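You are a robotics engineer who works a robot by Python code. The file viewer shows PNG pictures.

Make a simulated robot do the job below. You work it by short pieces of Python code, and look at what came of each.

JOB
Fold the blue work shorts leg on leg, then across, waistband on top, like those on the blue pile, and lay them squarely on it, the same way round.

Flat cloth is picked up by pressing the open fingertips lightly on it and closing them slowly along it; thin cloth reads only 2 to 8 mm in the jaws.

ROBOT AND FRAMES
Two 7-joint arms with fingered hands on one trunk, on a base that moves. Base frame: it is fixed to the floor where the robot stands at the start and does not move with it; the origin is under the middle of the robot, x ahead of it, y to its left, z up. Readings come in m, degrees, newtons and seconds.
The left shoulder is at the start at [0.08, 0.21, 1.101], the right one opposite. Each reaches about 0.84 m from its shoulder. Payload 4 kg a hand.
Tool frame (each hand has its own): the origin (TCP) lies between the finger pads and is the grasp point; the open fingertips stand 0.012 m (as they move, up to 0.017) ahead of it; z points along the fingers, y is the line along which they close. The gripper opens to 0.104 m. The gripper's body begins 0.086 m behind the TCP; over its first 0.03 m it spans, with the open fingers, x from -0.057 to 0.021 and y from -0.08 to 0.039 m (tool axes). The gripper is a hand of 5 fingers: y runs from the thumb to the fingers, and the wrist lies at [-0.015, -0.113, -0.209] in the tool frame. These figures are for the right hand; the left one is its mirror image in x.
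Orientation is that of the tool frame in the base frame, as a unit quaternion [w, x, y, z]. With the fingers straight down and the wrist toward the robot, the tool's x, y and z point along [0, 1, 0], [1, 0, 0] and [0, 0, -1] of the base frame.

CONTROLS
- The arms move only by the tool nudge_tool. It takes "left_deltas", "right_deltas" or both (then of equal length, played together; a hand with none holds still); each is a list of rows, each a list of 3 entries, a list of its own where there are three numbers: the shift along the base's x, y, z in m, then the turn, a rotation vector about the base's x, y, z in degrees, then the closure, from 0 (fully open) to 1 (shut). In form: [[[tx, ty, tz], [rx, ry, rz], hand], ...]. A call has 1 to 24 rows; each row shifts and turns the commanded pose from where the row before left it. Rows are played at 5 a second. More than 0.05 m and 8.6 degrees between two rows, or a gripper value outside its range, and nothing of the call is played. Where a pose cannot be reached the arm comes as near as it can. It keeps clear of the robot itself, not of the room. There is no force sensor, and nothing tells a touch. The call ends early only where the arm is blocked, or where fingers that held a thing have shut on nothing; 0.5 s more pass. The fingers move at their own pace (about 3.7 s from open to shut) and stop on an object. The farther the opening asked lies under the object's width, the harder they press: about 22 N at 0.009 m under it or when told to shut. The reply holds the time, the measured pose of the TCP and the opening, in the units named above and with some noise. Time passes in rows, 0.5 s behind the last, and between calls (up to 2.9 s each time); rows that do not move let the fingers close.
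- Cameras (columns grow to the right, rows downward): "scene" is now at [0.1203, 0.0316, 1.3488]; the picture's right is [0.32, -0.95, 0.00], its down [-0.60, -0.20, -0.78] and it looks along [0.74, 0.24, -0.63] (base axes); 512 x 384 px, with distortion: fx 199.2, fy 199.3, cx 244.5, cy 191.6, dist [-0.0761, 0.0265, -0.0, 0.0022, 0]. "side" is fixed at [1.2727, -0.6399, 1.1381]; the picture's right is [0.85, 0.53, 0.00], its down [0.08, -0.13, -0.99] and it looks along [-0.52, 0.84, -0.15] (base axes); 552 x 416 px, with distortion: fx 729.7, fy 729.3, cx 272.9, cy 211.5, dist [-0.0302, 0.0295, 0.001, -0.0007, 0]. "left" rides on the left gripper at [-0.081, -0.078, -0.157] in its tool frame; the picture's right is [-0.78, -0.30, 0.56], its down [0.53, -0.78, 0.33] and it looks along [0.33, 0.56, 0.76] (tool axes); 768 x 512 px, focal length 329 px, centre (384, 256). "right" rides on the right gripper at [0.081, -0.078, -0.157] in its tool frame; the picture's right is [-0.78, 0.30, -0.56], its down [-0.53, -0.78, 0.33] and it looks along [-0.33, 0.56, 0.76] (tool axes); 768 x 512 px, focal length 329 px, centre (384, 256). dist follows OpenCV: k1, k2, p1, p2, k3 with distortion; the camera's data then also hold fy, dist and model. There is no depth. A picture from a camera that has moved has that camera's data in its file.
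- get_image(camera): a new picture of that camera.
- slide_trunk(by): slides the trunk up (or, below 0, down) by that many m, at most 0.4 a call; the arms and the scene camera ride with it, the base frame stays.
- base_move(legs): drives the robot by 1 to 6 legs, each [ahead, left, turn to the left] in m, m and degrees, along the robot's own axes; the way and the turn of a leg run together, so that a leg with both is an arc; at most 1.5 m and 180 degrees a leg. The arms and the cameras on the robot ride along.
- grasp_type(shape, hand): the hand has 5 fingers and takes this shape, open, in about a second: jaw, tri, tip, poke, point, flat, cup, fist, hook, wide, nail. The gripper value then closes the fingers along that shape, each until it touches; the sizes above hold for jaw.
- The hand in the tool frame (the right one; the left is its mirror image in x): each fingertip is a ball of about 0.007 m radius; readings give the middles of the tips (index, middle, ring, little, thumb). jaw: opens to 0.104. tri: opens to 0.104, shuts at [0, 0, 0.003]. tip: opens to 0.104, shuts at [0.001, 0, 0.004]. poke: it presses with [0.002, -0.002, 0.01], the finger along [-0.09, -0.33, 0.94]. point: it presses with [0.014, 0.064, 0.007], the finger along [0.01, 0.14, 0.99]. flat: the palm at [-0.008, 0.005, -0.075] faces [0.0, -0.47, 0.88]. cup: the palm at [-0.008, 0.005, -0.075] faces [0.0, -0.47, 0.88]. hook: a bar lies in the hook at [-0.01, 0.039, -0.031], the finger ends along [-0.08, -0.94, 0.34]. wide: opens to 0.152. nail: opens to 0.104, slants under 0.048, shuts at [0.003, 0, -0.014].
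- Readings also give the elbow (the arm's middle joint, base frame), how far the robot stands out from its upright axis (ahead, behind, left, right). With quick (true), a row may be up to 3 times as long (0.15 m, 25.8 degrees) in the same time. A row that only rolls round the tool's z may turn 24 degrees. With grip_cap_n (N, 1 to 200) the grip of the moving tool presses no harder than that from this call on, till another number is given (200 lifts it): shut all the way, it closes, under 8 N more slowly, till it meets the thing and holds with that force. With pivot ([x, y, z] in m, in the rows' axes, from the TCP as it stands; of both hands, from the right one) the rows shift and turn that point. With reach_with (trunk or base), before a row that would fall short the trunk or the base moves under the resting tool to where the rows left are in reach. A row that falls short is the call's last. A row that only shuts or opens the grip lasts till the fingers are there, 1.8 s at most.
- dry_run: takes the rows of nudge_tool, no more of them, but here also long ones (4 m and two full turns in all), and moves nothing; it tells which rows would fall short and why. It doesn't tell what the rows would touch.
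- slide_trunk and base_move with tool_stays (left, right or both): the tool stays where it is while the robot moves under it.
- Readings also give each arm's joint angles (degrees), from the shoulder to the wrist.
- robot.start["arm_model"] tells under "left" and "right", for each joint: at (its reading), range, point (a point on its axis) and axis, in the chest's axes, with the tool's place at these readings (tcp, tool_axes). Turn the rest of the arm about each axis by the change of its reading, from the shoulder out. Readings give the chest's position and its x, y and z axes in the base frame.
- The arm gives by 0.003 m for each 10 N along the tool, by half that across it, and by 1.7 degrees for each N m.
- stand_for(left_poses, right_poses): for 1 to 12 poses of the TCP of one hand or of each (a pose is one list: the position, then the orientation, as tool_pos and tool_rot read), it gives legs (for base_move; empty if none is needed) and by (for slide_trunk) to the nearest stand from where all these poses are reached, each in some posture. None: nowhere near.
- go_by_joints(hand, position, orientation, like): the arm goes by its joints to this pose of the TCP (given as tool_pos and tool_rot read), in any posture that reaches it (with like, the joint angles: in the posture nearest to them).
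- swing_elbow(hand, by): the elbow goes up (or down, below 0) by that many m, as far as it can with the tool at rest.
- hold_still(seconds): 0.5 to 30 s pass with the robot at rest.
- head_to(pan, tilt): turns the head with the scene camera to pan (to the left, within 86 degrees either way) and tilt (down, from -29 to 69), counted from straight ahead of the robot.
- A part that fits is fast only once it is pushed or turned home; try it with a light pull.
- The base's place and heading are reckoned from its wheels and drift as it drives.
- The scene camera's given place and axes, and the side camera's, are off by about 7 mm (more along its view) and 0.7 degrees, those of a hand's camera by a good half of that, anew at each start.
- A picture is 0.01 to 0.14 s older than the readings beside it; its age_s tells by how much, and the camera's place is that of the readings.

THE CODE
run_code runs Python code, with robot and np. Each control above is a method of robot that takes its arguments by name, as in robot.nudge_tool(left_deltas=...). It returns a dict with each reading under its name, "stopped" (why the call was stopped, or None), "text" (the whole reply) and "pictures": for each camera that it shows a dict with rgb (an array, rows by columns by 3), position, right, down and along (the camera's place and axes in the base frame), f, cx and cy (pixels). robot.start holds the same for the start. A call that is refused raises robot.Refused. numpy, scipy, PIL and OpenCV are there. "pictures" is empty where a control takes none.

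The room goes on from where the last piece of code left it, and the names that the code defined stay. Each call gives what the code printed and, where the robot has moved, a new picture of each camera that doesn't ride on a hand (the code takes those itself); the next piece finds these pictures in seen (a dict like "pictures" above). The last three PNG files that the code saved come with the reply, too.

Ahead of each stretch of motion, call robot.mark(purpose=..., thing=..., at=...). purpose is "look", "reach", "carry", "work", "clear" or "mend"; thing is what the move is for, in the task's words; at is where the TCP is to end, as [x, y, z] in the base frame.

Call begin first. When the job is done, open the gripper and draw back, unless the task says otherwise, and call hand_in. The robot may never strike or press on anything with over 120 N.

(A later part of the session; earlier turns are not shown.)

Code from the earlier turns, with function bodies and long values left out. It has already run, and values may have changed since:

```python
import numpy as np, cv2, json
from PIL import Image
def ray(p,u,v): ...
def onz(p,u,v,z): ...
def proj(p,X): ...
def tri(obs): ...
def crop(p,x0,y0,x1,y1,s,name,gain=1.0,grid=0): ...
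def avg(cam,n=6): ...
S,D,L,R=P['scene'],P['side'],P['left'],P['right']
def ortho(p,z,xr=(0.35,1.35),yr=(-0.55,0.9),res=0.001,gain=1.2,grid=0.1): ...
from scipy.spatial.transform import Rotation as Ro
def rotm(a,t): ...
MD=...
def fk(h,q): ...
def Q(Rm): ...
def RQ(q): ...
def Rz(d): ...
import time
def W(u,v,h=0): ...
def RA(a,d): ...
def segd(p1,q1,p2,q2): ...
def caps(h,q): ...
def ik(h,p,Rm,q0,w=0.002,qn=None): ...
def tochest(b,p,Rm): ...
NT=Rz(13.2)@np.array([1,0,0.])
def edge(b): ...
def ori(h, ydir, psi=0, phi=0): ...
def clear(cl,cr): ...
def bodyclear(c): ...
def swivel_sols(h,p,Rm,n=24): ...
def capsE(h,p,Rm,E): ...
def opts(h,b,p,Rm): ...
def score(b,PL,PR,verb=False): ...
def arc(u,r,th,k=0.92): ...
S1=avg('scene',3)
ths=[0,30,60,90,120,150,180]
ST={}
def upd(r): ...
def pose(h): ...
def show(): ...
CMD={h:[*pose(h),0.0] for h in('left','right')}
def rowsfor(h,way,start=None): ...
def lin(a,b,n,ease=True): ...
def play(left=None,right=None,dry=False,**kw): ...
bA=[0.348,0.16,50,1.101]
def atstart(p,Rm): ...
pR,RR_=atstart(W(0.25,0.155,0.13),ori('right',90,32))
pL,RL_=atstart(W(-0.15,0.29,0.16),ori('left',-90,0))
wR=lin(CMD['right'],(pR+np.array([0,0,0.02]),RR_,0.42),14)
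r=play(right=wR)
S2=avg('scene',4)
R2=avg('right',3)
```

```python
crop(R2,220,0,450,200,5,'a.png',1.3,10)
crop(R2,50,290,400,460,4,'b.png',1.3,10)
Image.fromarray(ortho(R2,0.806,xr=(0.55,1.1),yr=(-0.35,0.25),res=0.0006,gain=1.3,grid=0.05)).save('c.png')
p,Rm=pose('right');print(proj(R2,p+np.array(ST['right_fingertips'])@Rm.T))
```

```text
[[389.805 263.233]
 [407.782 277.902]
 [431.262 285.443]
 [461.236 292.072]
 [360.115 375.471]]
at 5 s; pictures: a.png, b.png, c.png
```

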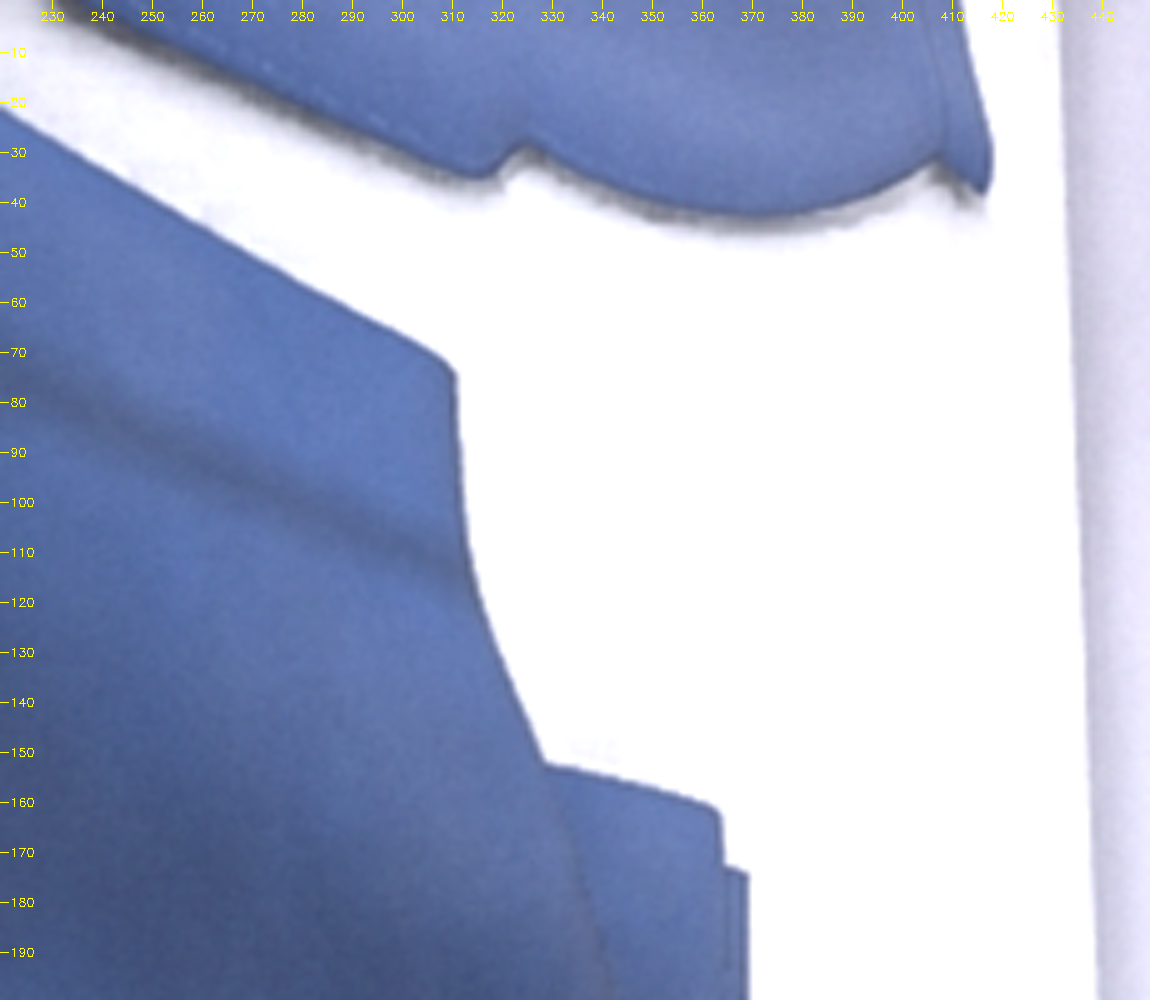

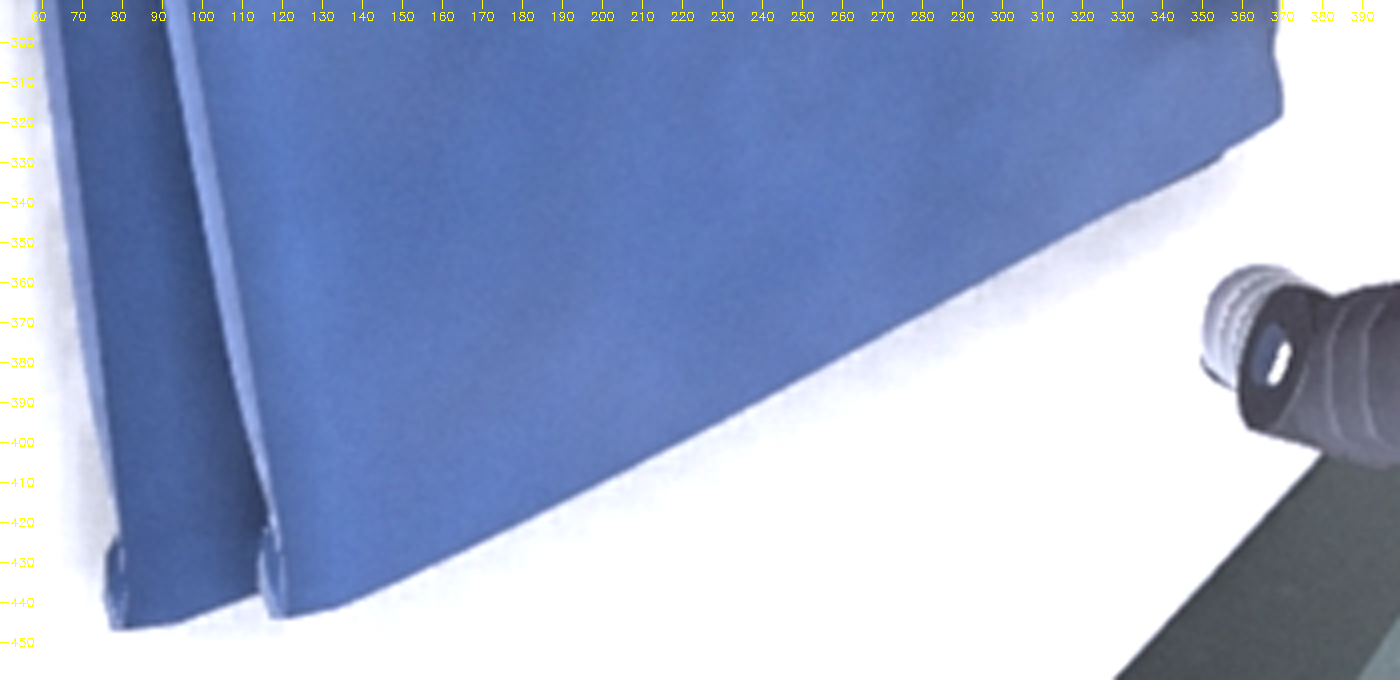

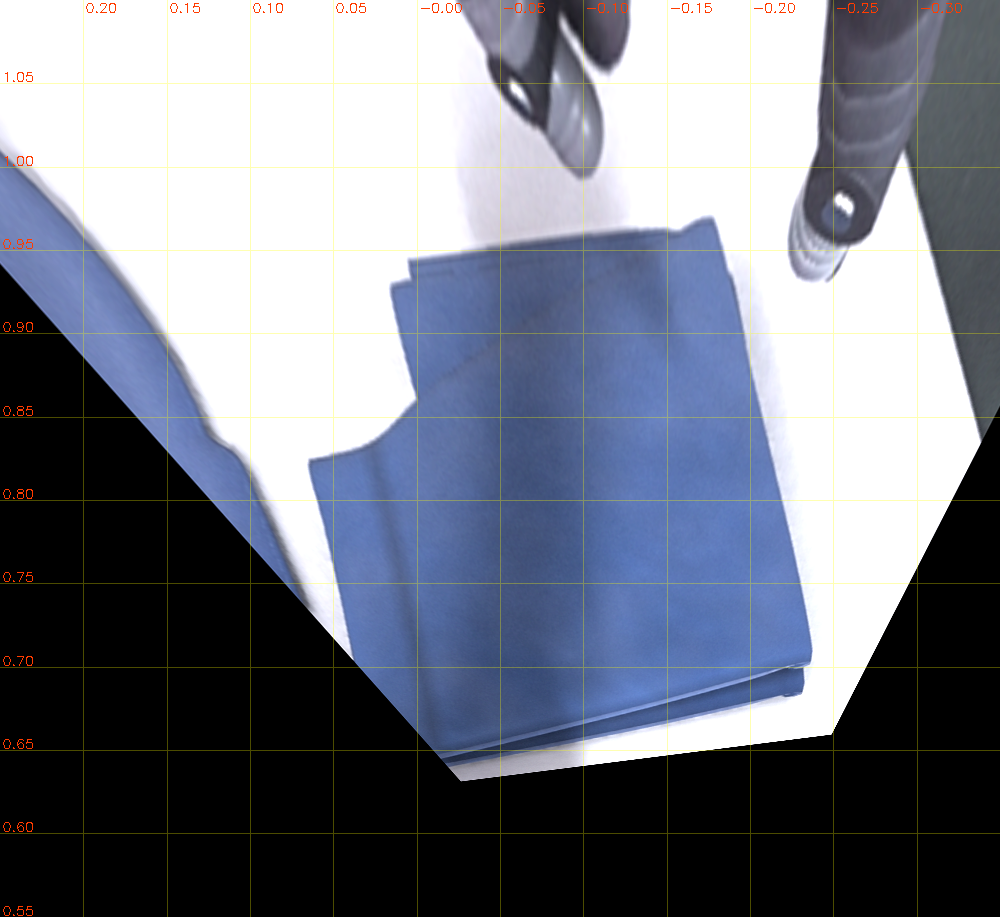

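```python
print(tri([(R,392,130),(R2,363.5,161)]),tri([(R,398,128),(R2,369,174)]),tri([(R,348,151.5),(R2,310.5,73)]),tri([(R,475,186),(R2,370,318.5)]),tri([(R,309.5,118),(R2,316,35),(L,493,17)]))
robot.mark(purpose='reach',thing='left hem corner of the blue work shorts',at=W(-0.15,0.29,0.16).tolist())
try:
    r=upd(robot.go_by_joints(hand='left',position=pL.tolist(),orientation=Q(RL_),like=[36,100,-96,60,138,-95,-96]))
    CMD['left']=[pL,RL_,0.0];show()
except robot.Refused as e: print('refused',e)
```

```text
(array([0.934, 0.019, 0.804]), [0.0013, 0.0013]) (array([0.956, 0.01 , 0.8  ]), [0.0012, 0.0012]) (array([0.823, 0.064, 0.808]), [0.0008, 0.0008]) (array([ 0.972, -0.178,  0.805]), [0.0007, 0.0007]) (array([0.851, 0.134, 0.784]), [0.0028, 0.0008, 0.002])
refused it found no way there; nothing moved
at 5 s; pictures: scene, side
```

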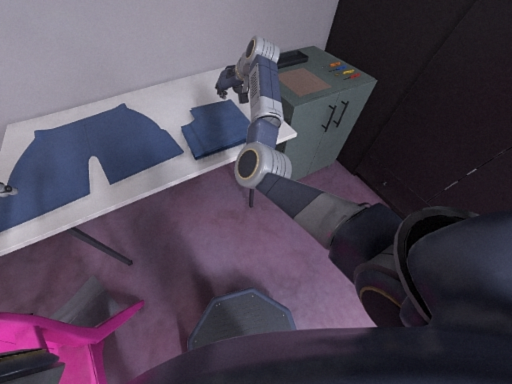

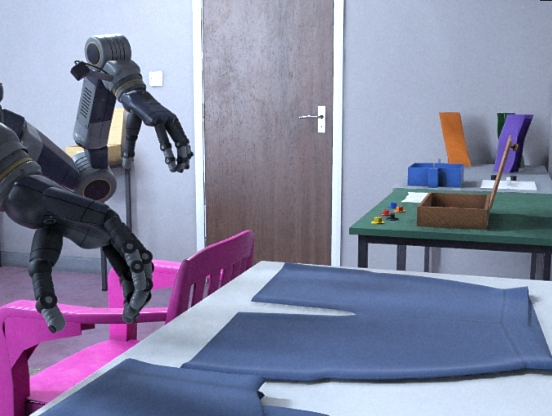

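```python
q0=np.array(ST['left_joint angles']);q1=[o[1] for o in opts('left',[0,0,0,1.101],pL,RL_) if o[0]==-100][0]
off=np.array([0,0,1.101])
def jp(qa,qb,n=11):
    return np.array([np.r_[fk('left',qa+(qb-qa)*s)[0]+off,fk('left',qa+(qb-qa)*s)[2][3]+off,fk('left',qa+(qb-qa)*s)[2][5]+off] for s in np.linspace(0,1,n)])
print(jp(q0,q1))
def cost(qa,qb):
    T=jp(qa,qb,13)[:,:3];a,b=T[0],T[-1]
    dev=max(segd(t,t,a,b) for t in T);sink=min(a[2],b[2])-T[:,2].min()
    return dev,sink,np.linalg.norm(np.diff(T,axis=0),axis=1).sum(),T[:,2].min(),T[:,0].max()
from scipy.optimize import minimize
def F(x):
    c1=cost(q0,x);c2=cost(x,q1)
    pen=sum(max(0,c[0]-0.13)*20+max(0,c[1]-0.02)*30+max(0,0.9-c[3])*10 for c in(c1,c2))
    rg=MD['left']['rng'];pen+=0.1*(np.maximum(0,rg[:,0]+10-x).sum()+np.maximum(0,x-rg[:,1]+10).sum())
    return c1[2]+c2[2]+pen+0.001*(np.abs(x-q0).sum()+np.abs(x-q1).sum())
best=None
for s in (0.4,0.5,0.65):
    x=q0+(q1-q0)*s;x[3]=125;x[5]=-60
    o=minimize(F,x,method='Powell',options=dict(maxfev=500,xtol=1,ftol=1e-2))
    print(o.fun,o.x.round(),cost(q0,o.x),cost(o.x,q1))
    if best is None or o.fun<best.fun:best=o
qv=best.x;print(jp(q0,qv,6),jp(qv,q1,6))
```

```text
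[[ 0.366  0.382  1.016  0.116  0.475  0.968  0.252  0.397  1.225]
 [ 0.309  0.342  0.874  0.049  0.43   0.901  0.283  0.441  1.089]
 [ 0.261  0.236  0.798  0.012  0.358  0.85   0.29   0.418  0.949]
 [ 0.249  0.108  0.8    0.015  0.278  0.816  0.308  0.332  0.856]
 [ 0.265  0.003  0.862  0.058  0.208  0.802  0.356  0.222  0.84 ]
 [ 0.287 -0.062  0.946  0.132  0.165  0.809  0.418  0.132  0.896]
 [ 0.303 -0.092  1.013  0.218  0.161  0.84   0.467  0.079  0.988]
 [ 0.322 -0.099  1.036  0.296  0.197  0.895  0.497  0.06   1.071]
 [ 0.366 -0.075  1.015  0.343  0.262  0.971  0.522  0.072  1.119]
 [ 0.437  0.007  0.97   0.346  0.337  1.061  0.553  0.133  1.136]
 [ 0.5    0.17   0.942  0.306  0.396  1.156  0.572  0.257  1.152]]
2.45128734914541 [-97. -44. 110. 137. 125. -75. 161.] (np.float64(0.06566432232862354), np.float64(0.02000663951689874), np.float64(0.3981983244465557), np.float64(0.9956999755089595), np.float64(0.37033090467351226)) (np.float64(0.1398924130624016), np.float64(0.0), np.float64(0.6834261061264735), np.float64(0.9423175523257455), np.float64(0.5001824455850621))
2.4876763463425604 [-97. -56. 100. 133. 134. -67. 146.] (np.float64(0.06391585161552825), np.float64(0.01991239518863963), np.float64(0.3999784976759381), np.float64(0.9957942198372186), np.float64(0.37187851070177647)) (np.float64(0.14185092766655108), np.float64(0.0), np.float64(0.7009242286657719), np.float64(0.9423175523257455), np.float64(0.5001824455850624))
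5.0268441001209165 [ 88.  55.   9. 137. 153. -38. 149.] (np.float64(0.12502259253998818), np.float64(0.09151527143587657), np.float64(0.8110919230047816), np.float64(0.9241913435899817), np.float64(0.36599231362706597)) (np.float64(0.12998940767054992), np.float64(0.0), np.float64(0.7140186110585559), np.float64(0.9423175523257455), np.float64(0.5001824455850621))
[[0.366 0.382 1.016 0.116 0.475 0.968 0.252 0.397 1.225]
 [0.37  0.29  0.997 0.109 0.465 0.948 0.262 0.376 1.191]
 [0.355 0.201 0.999 0.102 0.453 0.929 0.266 0.353 1.161]
 [0.328 0.128 1.02  0.096 0.44  0.912 0.265 0.328 1.133]
 [0.294 0.074 1.051 0.09  0.426 0.895 0.259 0.302 1.11 ]
 [0.257 0.037 1.083 0.084 0.411 0.88  0.247 0.276 1.093]] [[ 0.257  0.037  1.083  0.084  0.411  0.88   0.247  0.276  1.093]
 [ 0.275  0.036  1.091  0.033  0.282  0.814  0.291  0.234  0.959]
 [ 0.256 -0.003  1.151  0.111  0.164  0.806  0.359  0.106  0.966]
 [ 0.227 -0.066  1.17   0.259  0.157  0.868  0.427  0.029  1.082]
 [ 0.317 -0.085  1.055  0.352  0.269  0.995  0.497  0.048  1.138]
 [ 0.5    0.17   0.942  0.306  0.396  1.156  0.572  0.257  1.152]]
at 5 s; pictures: none, as the robot has not moved
```

```python
def F(x):
    c1=cost(q0,x);c2=cost(x,q1)
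    pen=sum(max(0,c[0]-0.15)*20+max(0,c[1]-0.03)*30+max(0,0.9-c[3])*10 for c in(c1,c2))
    rg=MD['left']['rng'];pen+=0.1*(np.maximum(0,rg[:,0]+10-x).sum()+np.maximum(0,x-rg[:,1]+10).sum())
    return 0.5*(c1[2]+c2[2])+pen+0.004*(np.abs(x-q0).sum()+np.abs(x-q1).sum()-np.abs(q1-q0).sum())
from scipy.optimize import differential_evolution
lo=np.array([-100,-60,-90,70,40,-110,-96]);hi=np.array([60,90,145,137,150,-12,60])
t0=time.time();o=differential_evolution(F,list(zip(lo,hi)),popsize=6,maxiter=35,seed=1,polish=False);print(time.time()-t0)
qv=o.x;print(o.fun,qv.round(),np.round(cost(q0,qv),3),np.round(cost(qv,q1),3));print(jp(q0,qv,6),'\n',jp(qv,q1,6))
```

```text
12.966582775115967
0.5413048462212566 [  36.  -52.   80.  111.  130. -102.   12.] [0.09  0.03  0.383 0.902 0.366] [0.149 0.008 0.696 0.924 0.5  ]
[[ 0.366  0.382  1.016  0.116  0.475  0.968  0.252  0.397  1.225]
 [ 0.269  0.427  0.959 -0.012  0.456  0.957  0.189  0.463  1.181]
 [ 0.176  0.421  0.919 -0.113  0.381  0.947  0.094  0.499  1.129]
 [ 0.114  0.382  0.902 -0.166  0.27   0.937 -0.012  0.49   1.073]
 [ 0.089  0.341  0.908 -0.162  0.152  0.929 -0.103  0.433  1.016]
 [ 0.08   0.318  0.931 -0.104  0.052  0.92  -0.155  0.345  0.961]] 
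 [[ 0.08   0.318  0.931 -0.104  0.052  0.92  -0.155  0.345  0.961]
 [ 0.225  0.312  0.938 -0.014  0.124  0.828  0.045  0.419  0.824]
 [ 0.353  0.243  1.012  0.101  0.221  0.802  0.306  0.43   0.872]
 [ 0.407  0.123  1.056  0.215  0.318  0.858  0.475  0.346  1.006]
 [ 0.434  0.063  0.999  0.293  0.384  0.988  0.543  0.254  1.092]
 [ 0.5    0.17   0.942  0.306  0.396  1.156  0.572  0.257  1.152]]
at 5 s; pictures: none, as the robot has not moved
```

```python
def cost2(qa,qb):
    J=jp(qa,qb,9);T=J[:,:3];a,b=T[0],T[-1]
    dev=max(segd(t,t,a,b) for t in T);sink=min(a[2],b[2])-T[:,2].min()
    el=np.hypot(J[:,3],J[:,4]).min();tc=np.hypot(J[:,0],J[:,1]).min()
    return dev,sink,np.linalg.norm(np.diff(T,axis=0),axis=1).sum(),T[:,2].min(),el,tc,np.linalg.norm(np.diff(J[:,3:6],axis=0),axis=1).sum(),J[:,3].min()
def F(x):
    c1=cost2(q0,x);c2=cost2(x,q1)
    pen=sum(max(0,c[0]-0.16)*20+max(0,c[1]-0.03)*30+max(0,0.88-c[3])*10+max(0,0.22-c[4])*20+max(0,0.33-c[5])*10+max(0,-0.03-c[7])*10 for c in(c1,c2))
    return 0.5*(c1[2]+c2[2])+0.3*(c1[6]+c2[6])+pen+0.002*(np.abs(x-q0).sum()+np.abs(x-q1).sum()-np.abs(q1-q0).sum())
lo=np.array([-100,-45,-90,70,20,-110,-96]);hi=np.array([95,90,145,140,155,-12,80])
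t0=time.time();o=differential_evolution(F,list(zip(lo,hi)),popsize=8,maxiter=70,seed=2,polish=False);print(time.time()-t0)
qv=o.x;print(o.fun,qv.round(),np.round(cost2(q0,qv),3),np.round(cost2(qv,q1),3));print(jp(q0,qv,6),'\n',jp(qv,q1,6))
```

```text
23.717026710510254
2.214643227202391 [  19.    6.  106.  140.   41. -110.   14.] [ 0.049  0.03   0.348  0.85   0.201  0.466  0.514 -0.04 ] [0.174 0.    0.881 0.88  0.234 0.462 0.502 0.118]
[[ 0.366  0.382  1.016  0.116  0.475  0.968  0.252  0.397  1.225]
 [ 0.281  0.444  0.94   0.012  0.427  0.906  0.179  0.444  1.155]
 [ 0.206  0.454  0.884 -0.039  0.337  0.856  0.102  0.446  1.098]
 [ 0.161  0.444  0.854 -0.025  0.245  0.822  0.043  0.417  1.059]
 [ 0.14   0.445  0.853  0.04   0.193  0.804  0.009  0.377  1.04 ]
 [ 0.113  0.468  0.88   0.118  0.202  0.804 -0.008  0.339  1.04 ]] 
 [[ 0.113  0.468  0.88   0.118  0.202  0.804 -0.008  0.339  1.04 ]
 [ 0.352  0.42   0.976  0.194  0.237  0.826  0.122  0.441  1.034]
 [ 0.457  0.263  1.092  0.256  0.285  0.872  0.3    0.438  1.127]
 [ 0.461  0.113  1.104  0.299  0.338  0.946  0.431  0.321  1.215]
 [ 0.461  0.07   1.022  0.318  0.38   1.045  0.515  0.216  1.202]
 [ 0.5    0.17   0.942  0.306  0.396  1.156  0.572  0.257  1.152]]
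at 5 s; pictures: none, as the robot has not moved
```

```python
def fkN(h,q):
    m=MD[h];N=len(q);Rm=np.tile(np.eye(3),(N,1,1));t=np.zeros((N,3));pts=[]
    for i in range(7):
        pts.append(Rm@m['pt'][i]+t)
        Ri=Ro.from_rotvec(np.radians(q[:,i]-m['at'][i])[:,None]*m['ax'][i]).as_matrix()
        t=np.einsum('nij,nj->ni',Rm,m['pt'][i]-Ri@m['pt'][i])+t;Rm=Rm@Ri
    return Rm@m['tcp']+t+off,pts[3]+off,pts[5]+off
def costN(qa,qb,n=9):
    N=max(len(qa),len(qb));s=np.linspace(0,1,n)[:,None,None]
    q=(qa[None]+(qb-qa)[None]*s).reshape(-1,7);T,E,Wr=[x.reshape(n,N,3) for x in fkN('left',q)]
    d=T[-1]-T[0];tt=np.clip(((T-T[0])*d).sum(-1)/((d*d).sum(-1)+1e-9),0,1)
    dev=np.linalg.norm(T-T[0]-tt[...,None]*d,axis=-1).max(0);sink=np.minimum(T[0,:,2],T[-1,:,2])-T[...,2].min(0)
    ln=np.linalg.norm(np.diff(T,axis=0),axis=-1).sum(0);le=np.linalg.norm(np.diff(E,axis=0),axis=-1).sum(0)
    pen=np.maximum(0,dev-0.165)*20+np.maximum(0,sink-0.035)*30+np.maximum(0,0.88-T[...,2].min(0))*10+np.maximum(0,0.195-np.hypot(E[...,0],E[...,1]).min(0))*20+np.maximum(0,0.33-np.hypot(T[...,0],T[...,1]).min(0))*10
    return 0.6*ln+0.3*le+pen,dev,sink,ln
def FN(X):
    X=X.T
    return costN(q0[None],X)[0]+costN(X,q1[None])[0]+0.001*(np.abs(X-q0).sum(1)+np.abs(X-q1).sum(1)-np.abs(q1-q0).sum())
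lo=np.array([-104,-60,-130,40,-120,-112,-130]);hi=np.array([100,110,145,143,160,100,120])
for seed in (1,2,3):
    o=differential_evolution(FN,list(zip(lo,hi)),popsize=40,maxiter=250,seed=seed,polish=False,vectorized=True,updating='deferred')
    qv=o.x;print(o.fun,qv.round(),np.round(cost2(q0,qv),3),np.round(cost2(qv,q1),3))
print(jp(q0,qv,6),'\n',jp(qv,q1,6))
```

```text
1.3929630362062808 [   2.  -44.   77.   85.  139. -112.   12.] [ 0.054  0.008  0.319  0.893  0.227  0.368  0.454 -0.142] [ 0.178  0.02   0.723  0.88   0.188  0.364  0.771 -0.133]
1.389619326760741 [   0.  -43.   76.   82.  142. -112.   14.] [ 0.049  0.007  0.313  0.897  0.23   0.379  0.446 -0.138] [ 0.18   0.023  0.735  0.881  0.191  0.371  0.767 -0.131]
1.3138340349148043 [ 27.  15. -63. 115. 160.  64. -28.] [ 0.111  0.035  0.563  0.88   0.219  0.439  0.532 -0.047] [0.164 0.001 0.531 0.914 0.287 0.506 0.455 0.132]
[[ 0.366  0.382  1.016  0.116  0.475  0.968  0.252  0.397  1.225]
 [ 0.37   0.275  0.889  0.001  0.423  0.907  0.265  0.417  1.049]
 [ 0.411  0.167  0.904 -0.049  0.331  0.858  0.247  0.34   0.912]
 [ 0.482  0.14   0.959 -0.024  0.247  0.821  0.268  0.215  0.887]
 [ 0.536  0.091  0.978  0.052  0.215  0.802  0.302  0.124  0.943]
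 [ 0.527  0.021  0.915  0.132  0.255  0.81   0.305  0.079  0.981]] 
 [[ 0.527  0.021  0.915  0.132  0.255  0.81   0.305  0.079  0.981]
 [ 0.559 -0.054  1.002  0.204  0.298  0.844  0.362  0.078  0.975]
 [ 0.537 -0.11   1.016  0.261  0.337  0.902  0.424  0.096  0.979]
 [ 0.511 -0.098  0.965  0.299  0.37   0.978  0.486  0.136  1.003]
 [ 0.506  0.006  0.916  0.314  0.39   1.065  0.541  0.193  1.059]
 [ 0.5    0.17   0.942  0.306  0.396  1.156  0.572  0.257  1.152]]
at 5 s; pictures: none, as the robot has not moved
```

```python
def costN(qa,qb,n=11):
    N=max(len(qa),len(qb));s=np.linspace(0,1,n)[:,None,None]
    q=(qa[None]+(qb-qa)[None]*s).reshape(-1,7);T,E,Wr=[x.reshape(n,N,3) for x in fkN('left',q)]
    d=T[-1]-T[0];tt=np.clip(((T-T[0])*d).sum(-1)/((d*d).sum(-1)+1e-9),0,1)
    dev=np.linalg.norm(T-T[0]-tt[...,None]*d,axis=-1).max(0);sink=np.minimum(T[0,:,2],T[-1,:,2])-T[...,2].min(0)
    ln=np.linalg.norm(np.diff(T,axis=0),axis=-1).sum(0);le=np.linalg.norm(np.diff(E,axis=0),axis=-1).sum(0)
    pen=np.maximum(0,dev-0.16)*20+np.maximum(0,sink-0.035)*30+np.maximum(0,0.195-np.hypot(E[...,0],E[...,1]).min(0))*20+np.maximum(0,0.32-np.hypot(T[...,0],T[...,1]).min(0))*10
    for X in (T,Wr):
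        dt=np.hypot(np.maximum(0,0.574-X@NT),np.maximum(0,X[...,2]-0.785)).min(0)
        dc=np.hypot(np.maximum(0,0.55-X[...,1]),np.maximum(0,X[...,2]-0.82)).min(0)
        pen=pen+np.maximum(0,0.125-dt)*20+np.maximum(0,0.13-dc)*20+np.maximum(0,0.06-X[...,1].min(0))*10
    pen=pen+np.maximum(0,-0.06-E[...,0].min(0))*10
    return 0.6*ln+0.3*le+pen,dev,sink,ln
hi[5]=-10
for seed in (1,2,3):
    o=differential_evolution(FN,list(zip(lo,hi)),popsize=40,maxiter=250,seed=seed,polish=False,vectorized=True,updating='deferred')
    qv=o.x;print(o.fun,qv.round(),np.round(cost2(q0,qv),3),np.round(cost2(qv,q1),3))
print(jp(q0,qv,6),'\n',jp(qv,q1,6))
```

```text
0.9475907954338869 [  15.    3.   45.  103.   54. -112.    1.] [ 0.155  0.034  0.531  0.736  0.195  0.364  0.491 -0.051] [0.124 0.    0.47  0.771 0.211 0.433 0.536 0.081]
0.9433607872602413 [  16.    3.   43.  103.   59. -112.  -23.] [ 0.158  0.034  0.539  0.736  0.194  0.357  0.494 -0.052] [0.123 0.    0.469 0.77  0.212 0.429 0.535 0.082]
0.944493732856707 [  16.    2.   42.  104.   55. -112.   -6.] [ 0.159  0.034  0.539  0.735  0.194  0.356  0.491 -0.052] [0.123 0.    0.459 0.769 0.21  0.425 0.537 0.079]
[[ 0.366  0.382  1.016  0.116  0.475  0.968  0.252  0.397  1.225]
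 [ 0.279  0.421  0.887  0.011  0.431  0.912  0.229  0.462  1.117]
 [ 0.209  0.38   0.791 -0.046  0.347  0.866  0.184  0.48   1.006]
 [ 0.203  0.305  0.741 -0.044  0.258  0.831  0.164  0.456  0.922]
 [ 0.257  0.256  0.738  0.008  0.2    0.809  0.186  0.43   0.885]
 [ 0.331  0.267  0.769  0.079  0.195  0.801  0.228  0.436  0.901]] 
 [[0.331 0.267 0.769 0.079 0.195 0.801 0.228 0.436 0.901]
 [0.434 0.176 0.876 0.168 0.235 0.816 0.378 0.389 0.966]
 [0.458 0.098 0.953 0.245 0.286 0.864 0.473 0.312 1.058]
 [0.454 0.06  0.971 0.298 0.338 0.943 0.52  0.236 1.118]
 [0.464 0.082 0.951 0.319 0.378 1.045 0.549 0.208 1.135]
 [0.5   0.17  0.942 0.306 0.396 1.156 0.572 0.257 1.152]]
at 5 s; pictures: none, as the robot has not moved
```

```python
qv=np.array([16,5,43,103,57,-110,-10.])
print(np.round(cost2(q0,qv),3),np.round(cost2(qv,q1),3))
pv,Rv,_,_=fk('left',qv);pv=pv+np.array(ST['chest position'])
try:
    r=upd(robot.go_by_joints(hand='left',position=pv.tolist(),orientation=Q(Rv),like=qv.tolist()));show()
    CMD['left']=[pv,Rv,0.0]
    r=upd(robot.go_by_joints(hand='left',position=pL.tolist(),orientation=Q(RL_),like=q1.tolist()))
    CMD['left']=[pL,RL_,0.0];show()
except robot.Refused as e: print('refused',e)
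```

```text
[ 0.163  0.042  0.542  0.741  0.197  0.368  0.498 -0.048] [0.123 0.    0.462 0.783 0.219 0.448 0.524 0.093]
left [0.3552, 0.2781, 0.7828] w 0.1037 q [16.0, 4.7, 42.8, 103.7, 57.4, -109.9, -9.8] elb [0.093, 0.2, 0.801]
   tips tool [[-0.0053, 0.0583, 0.0024], [0.0108, 0.0594, 0.0036], [0.028, 0.06, 0.0003], [0.0002, -0.0586, 0.0019]]  z [0.7786, 0.7648, 0.7529, 0.752, 0.7886]
right [0.7685, -0.1574, 0.9319] w 0.0611 q [-14.7, 75.6, 41.2, 42.9, -14.3, -69.8, -83.1] elb [0.354, -0.124, 1.012]
   tips tool [[0.0055, 0.0368, 0.004], [-0.0108, 0.0364, 0.0038], [-0.0267, 0.0378, -0.0004], [0.0001, -0.0383, 0.003]]  z [0.9255, 0.9342, 0.9462, 0.9643, 0.9294]
base [-0.002, 0.0002, -0.1] chest [0.0029, 0.0006, 1.1008] t 9.3
left [0.5, 0.1692, 0.9418] w 0.1037 q [36.5, 100.0, -95.0, 62.0, 137.9, -94.3, -95.2] elb [0.305, 0.401, 1.155]
   tips tool [[-0.0053, 0.0583, 0.0024], [0.0108, 0.0594, 0.0036], [0.028, 0.06, 0.0003], [0.0002, -0.0586, 0.0019]]  z [0.9394, 0.9382, 0.9415, 0.9606, 0.9399]
right [0.7686, -0.1573, 0.9318] w 0.0611 q [-14.9, 75.5, 41.5, 43.3, -14.4, -69.9, -83.3] elb [0.354, -0.123, 1.012]
   tips tool [[0.0055, 0.0368, 0.004], [-0.0108, 0.0364, 0.0038], [-0.0267, 0.0378, -0.0004], [0.0001, -0.0383, 0.003]]  z [0.9254, 0.9341, 0.9461, 0.9642, 0.9293]
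base [-0.002, 0.0002, -0.1] chest [0.0039, 0.0008, 1.1013] t 13.6
at 14 s; pictures: scene, side
```

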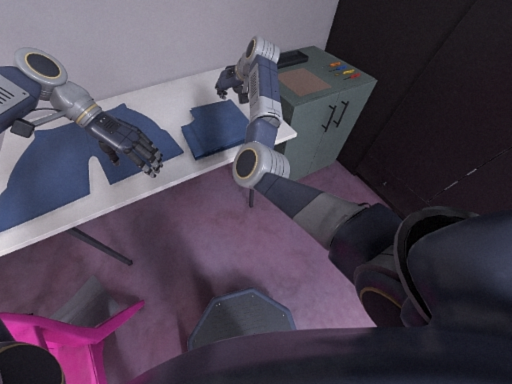

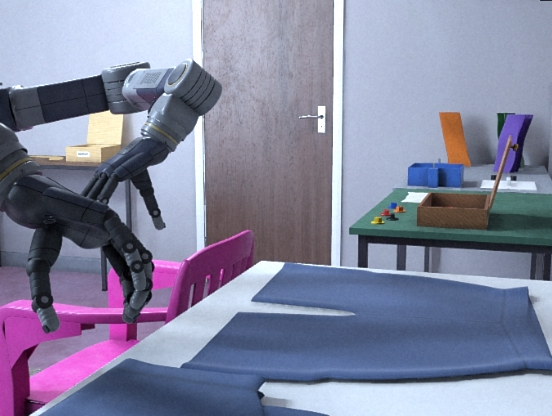

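```python
L2=avg('left',3);S3=avg('scene',3)
def leg(to):
    x,y,h=ST['robot x, y, heading'];d=Rz(-h)@np.array([to[0]-x,to[1]-y,0]);t=np.radians(to[2]-h)
    Vm=np.eye(2) if abs(t)<1e-3 else np.array([[np.sin(t)/t,-(1-np.cos(t))/t],[(1-np.cos(t))/t,np.sin(t)/t]])
    a=np.linalg.solve(Vm,d[:2]);return [float(a[0]),float(a[1]),float(to[2]-h)]
def drive(to,**kw):
    b0=ST['robot x, y, heading'];l=leg(to);print('leg',l)
    r=upd(robot.base_move(legs=[l],**kw));b1=ST['robot x, y, heading']
    if not kw:
        for h in CMD:
            Rd=Rz(b1[2]-b0[2]);CMD[h]=[Rd@(CMD[h][0]-np.array([b0[0],b0[1],0]))+np.array([b1[0],b1[1],0]),Rd@CMD[h][1],CMD[h][2]]
    return r
robot.mark(purpose='reach',thing='left waist and hem corners of the blue work shorts',at=W(0.25,0.155,0.15).tolist())
r=drive(bA);show();print(CMD['left'][0],CMD['right'][0],ST['stands out'])
S4=avg('scene',4);L4=avg('left',3);R4=avg('right',3);D4=avg('side',3)
Image.fromarray(np.vstack([np.hstack([L4['rgb'],R4['rgb']]),np.hstack([L2['rgb'],cv2.resize(S4['rgb'],(768,512))])])).save('a.png')
kw=dict(xr=(0.35,1.2),yr=(0.1,0.9),res=0.0012)
Image.fromarray(np.hstack([ortho(p,0.784,**kw) for p in (S4,L4,R4)])).save('b.png')
```

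```text
leg [0.3972808430667728, -0.002842345283422382, 50.1]
left [0.5291, 0.6585, 0.9418] w 0.1037 q [36.7, 100.1, -94.8, 62.3, 137.9, -94.3, -95.1] elb [0.225, 0.651, 1.156]
   tips tool [[-0.0053, 0.0583, 0.0024], [0.0108, 0.0594, 0.0036], [0.028, 0.06, 0.0003], [0.0002, -0.0586, 0.0019]]  z [0.9394, 0.9381, 0.9413, 0.9605, 0.9399]
right [0.9518, 0.664, 0.9318] w 0.0612 q [-15.1, 75.4, 41.4, 43.9, -14.5, -70.2, -83.2] elb [0.665, 0.361, 1.011]
   tips tool [[0.0055, 0.0368, 0.004], [-0.0108, 0.0364, 0.0038], [-0.0267, 0.0378, -0.0004], [0.0001, -0.0383, 0.003]]  z [0.9254, 0.9341, 0.946, 0.9641, 0.9294]
base [0.351, 0.1584, 51.7] chest [0.351, 0.1674, 1.1013] t 16.4
[0.529 0.657 0.942] [0.951 0.667 0.932] [0.83, 0.27, 0.47, 0.29]
at 16 s; pictures: scene, side, a.png
```

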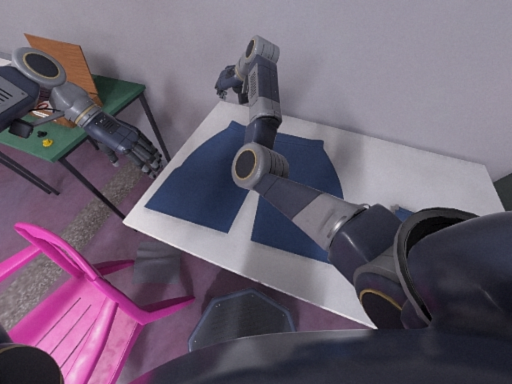

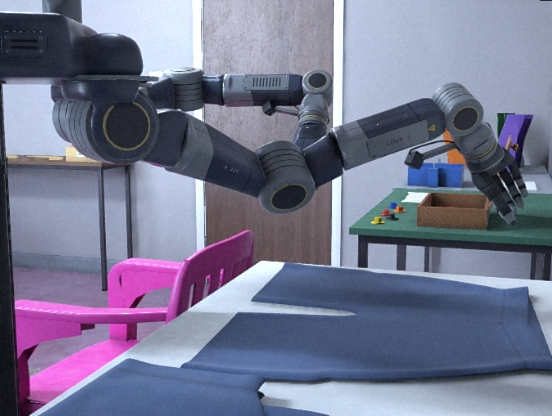

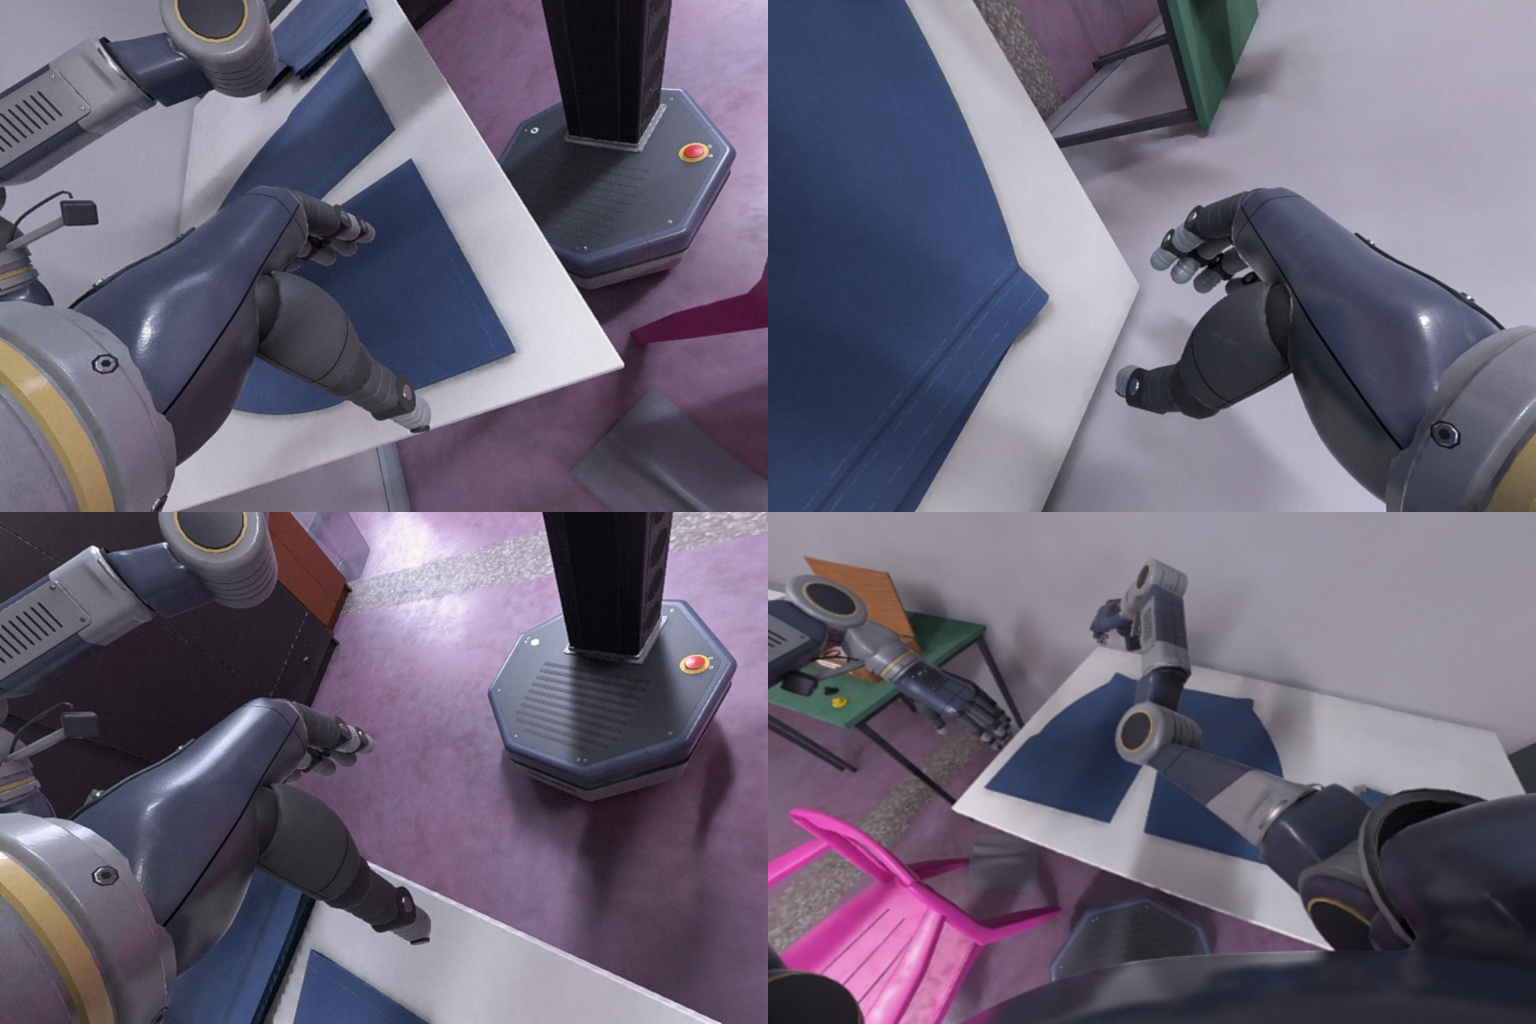

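```python
kw=dict(xr=(0.35,1.2),yr=(0.25,0.88),res=0.0012)
Image.fromarray(np.hstack([ortho(p,0.784,**kw) for p in (S4,L4,R4)])).save('b.png')
crop(L4,380,100,660,400,4,'a.png',1.5,10)
crop(R4,180,200,400,400,5,'c.png',1.5,10)
```

```text
at 16 s; pictures: b.png, a.png, c.png
```

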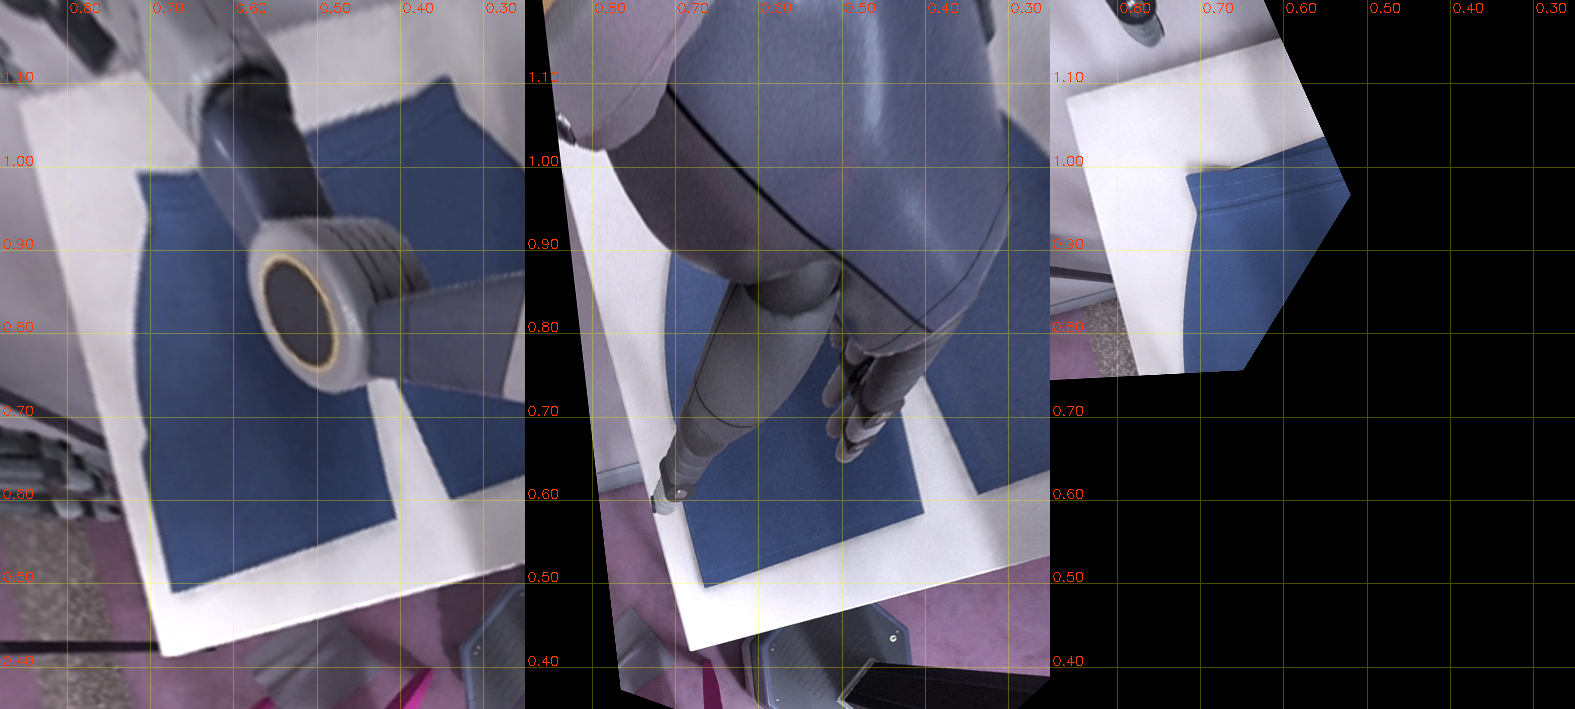

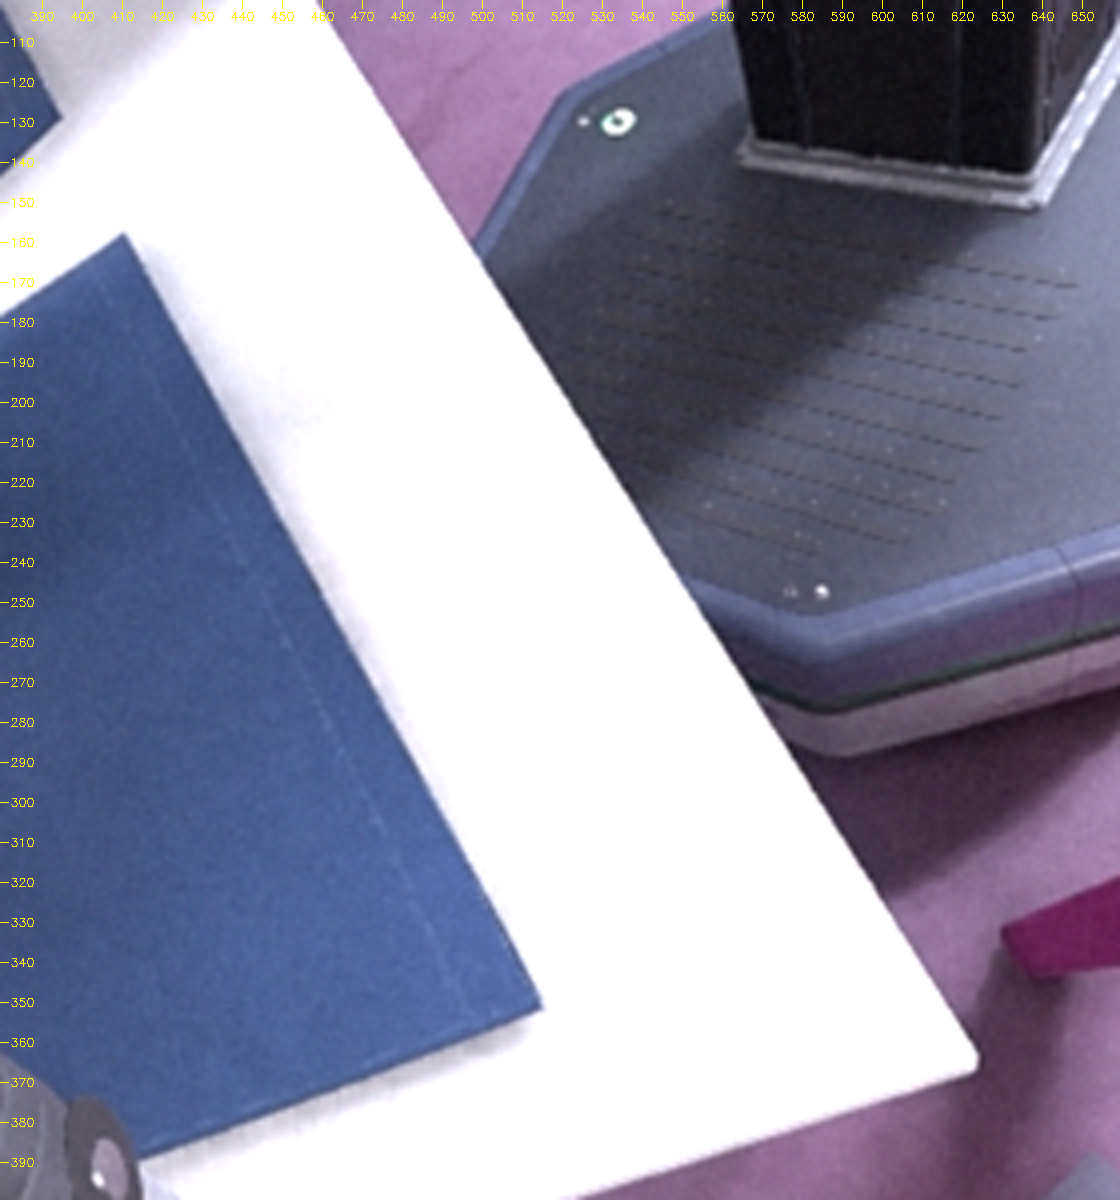

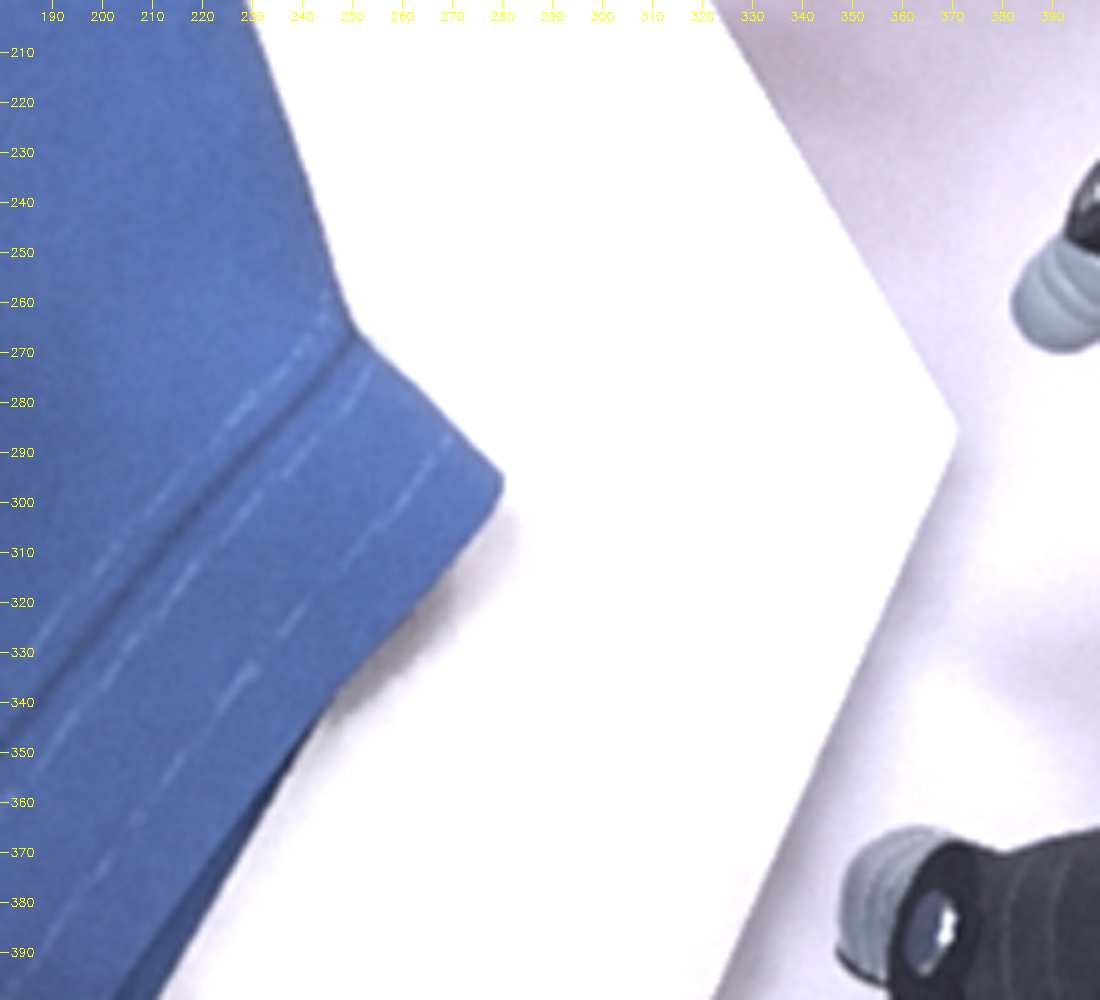

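```python
VW=dict(S=S,L=L,R=R,D=D,S1=S1,S3=S3,R2=R2,L2=L2,S4=S4,L4=L4,R4=R4)
OBS=[('tNL','L',306,404),('tNL','S',109,226),('tNL','D',260,260.5),('tNL','L4',624,364),('tNL','S4',122,222),
('tFL','L',225,181),('tFL','S',173,145.5),('tFL','R4',371.5,285.5),('tFL','S1',7,124),
('tNR','S',411.5,246),('tNR','S1',297,133.5),('tFR','R',502,105),('tFR','S',347.5,153),('tFR','S1',226,67),('tFR','S4',485,165),
('LHO','S',126,213.5),('LHO','D',284,262),('LHO','L4',515,351.5),('LHO','S4',145,207),
('LHI','L',418.5,220.5),('LHI','S',193.5,214.5),('LHI','D',250.5,300),('LHI','L4',410.5,157.5),('LHI','S4',228,233),('LHI','S1',90,193),
('RHI','L',450,184.5),('RHI','S',211,215),('RHI','D',238,311.5),('RHI','L4',394.5,128.5),('RHI','S4',251,240),('RHI','S1',110,184),
('RHO','L',591.5,20),('RHO','R',305,221.5),('RHO','S',281.5,215.5),('RHO','L2',311,438),('RHO','S3',184,153),
('LW','L',259.5,168),('LW','S',184,154),('LW','D',527.5,286.5),('LW','R4',280.5,296),('LW','S4',233,121),('LW','S1',35,130),
('RW','L',361.5,38),('RW','S1',125,103),('RW','R2',417,38),('RW','S4',323,140),
('pWF','R',348,151.5),('pWF','R2',310.5,73),('pWF','D',266,378),('pFF','R',475,186),('pFF','R2',370,318.5),('pFF','S1',231,99.5)]
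def montage(O,name,hw=10,s=7,nc=10):
    t=[]
    for n,v,x,y in O:
        M=np.array([[s,0,-(x-hw)*s],[0,s,-(y-hw)*s]],float)
        im=cv2.warpAffine(VW[v]['rgb'],M,(2*hw*s,2*hw*s),flags=cv2.INTER_CUBIC)
        cv2.drawMarker(im,(hw*s,hw*s),(255,0,0),cv2.MARKER_CROSS,9,1);cv2.putText(im,n+' '+v,(2,12),0,0.45,(255,255,0),1);im[-1]=0;im[:,-1]=0;t.append(im)
    while len(t)%nc:t.append(t[0]*0)
    Image.fromarray(np.vstack([np.hstack(t[i:i+nc]) for i in range(0,len(t),nc)])).save(name)
montage(OBS,'a.png')
```

```text
at 16 s; pictures: a.png
```

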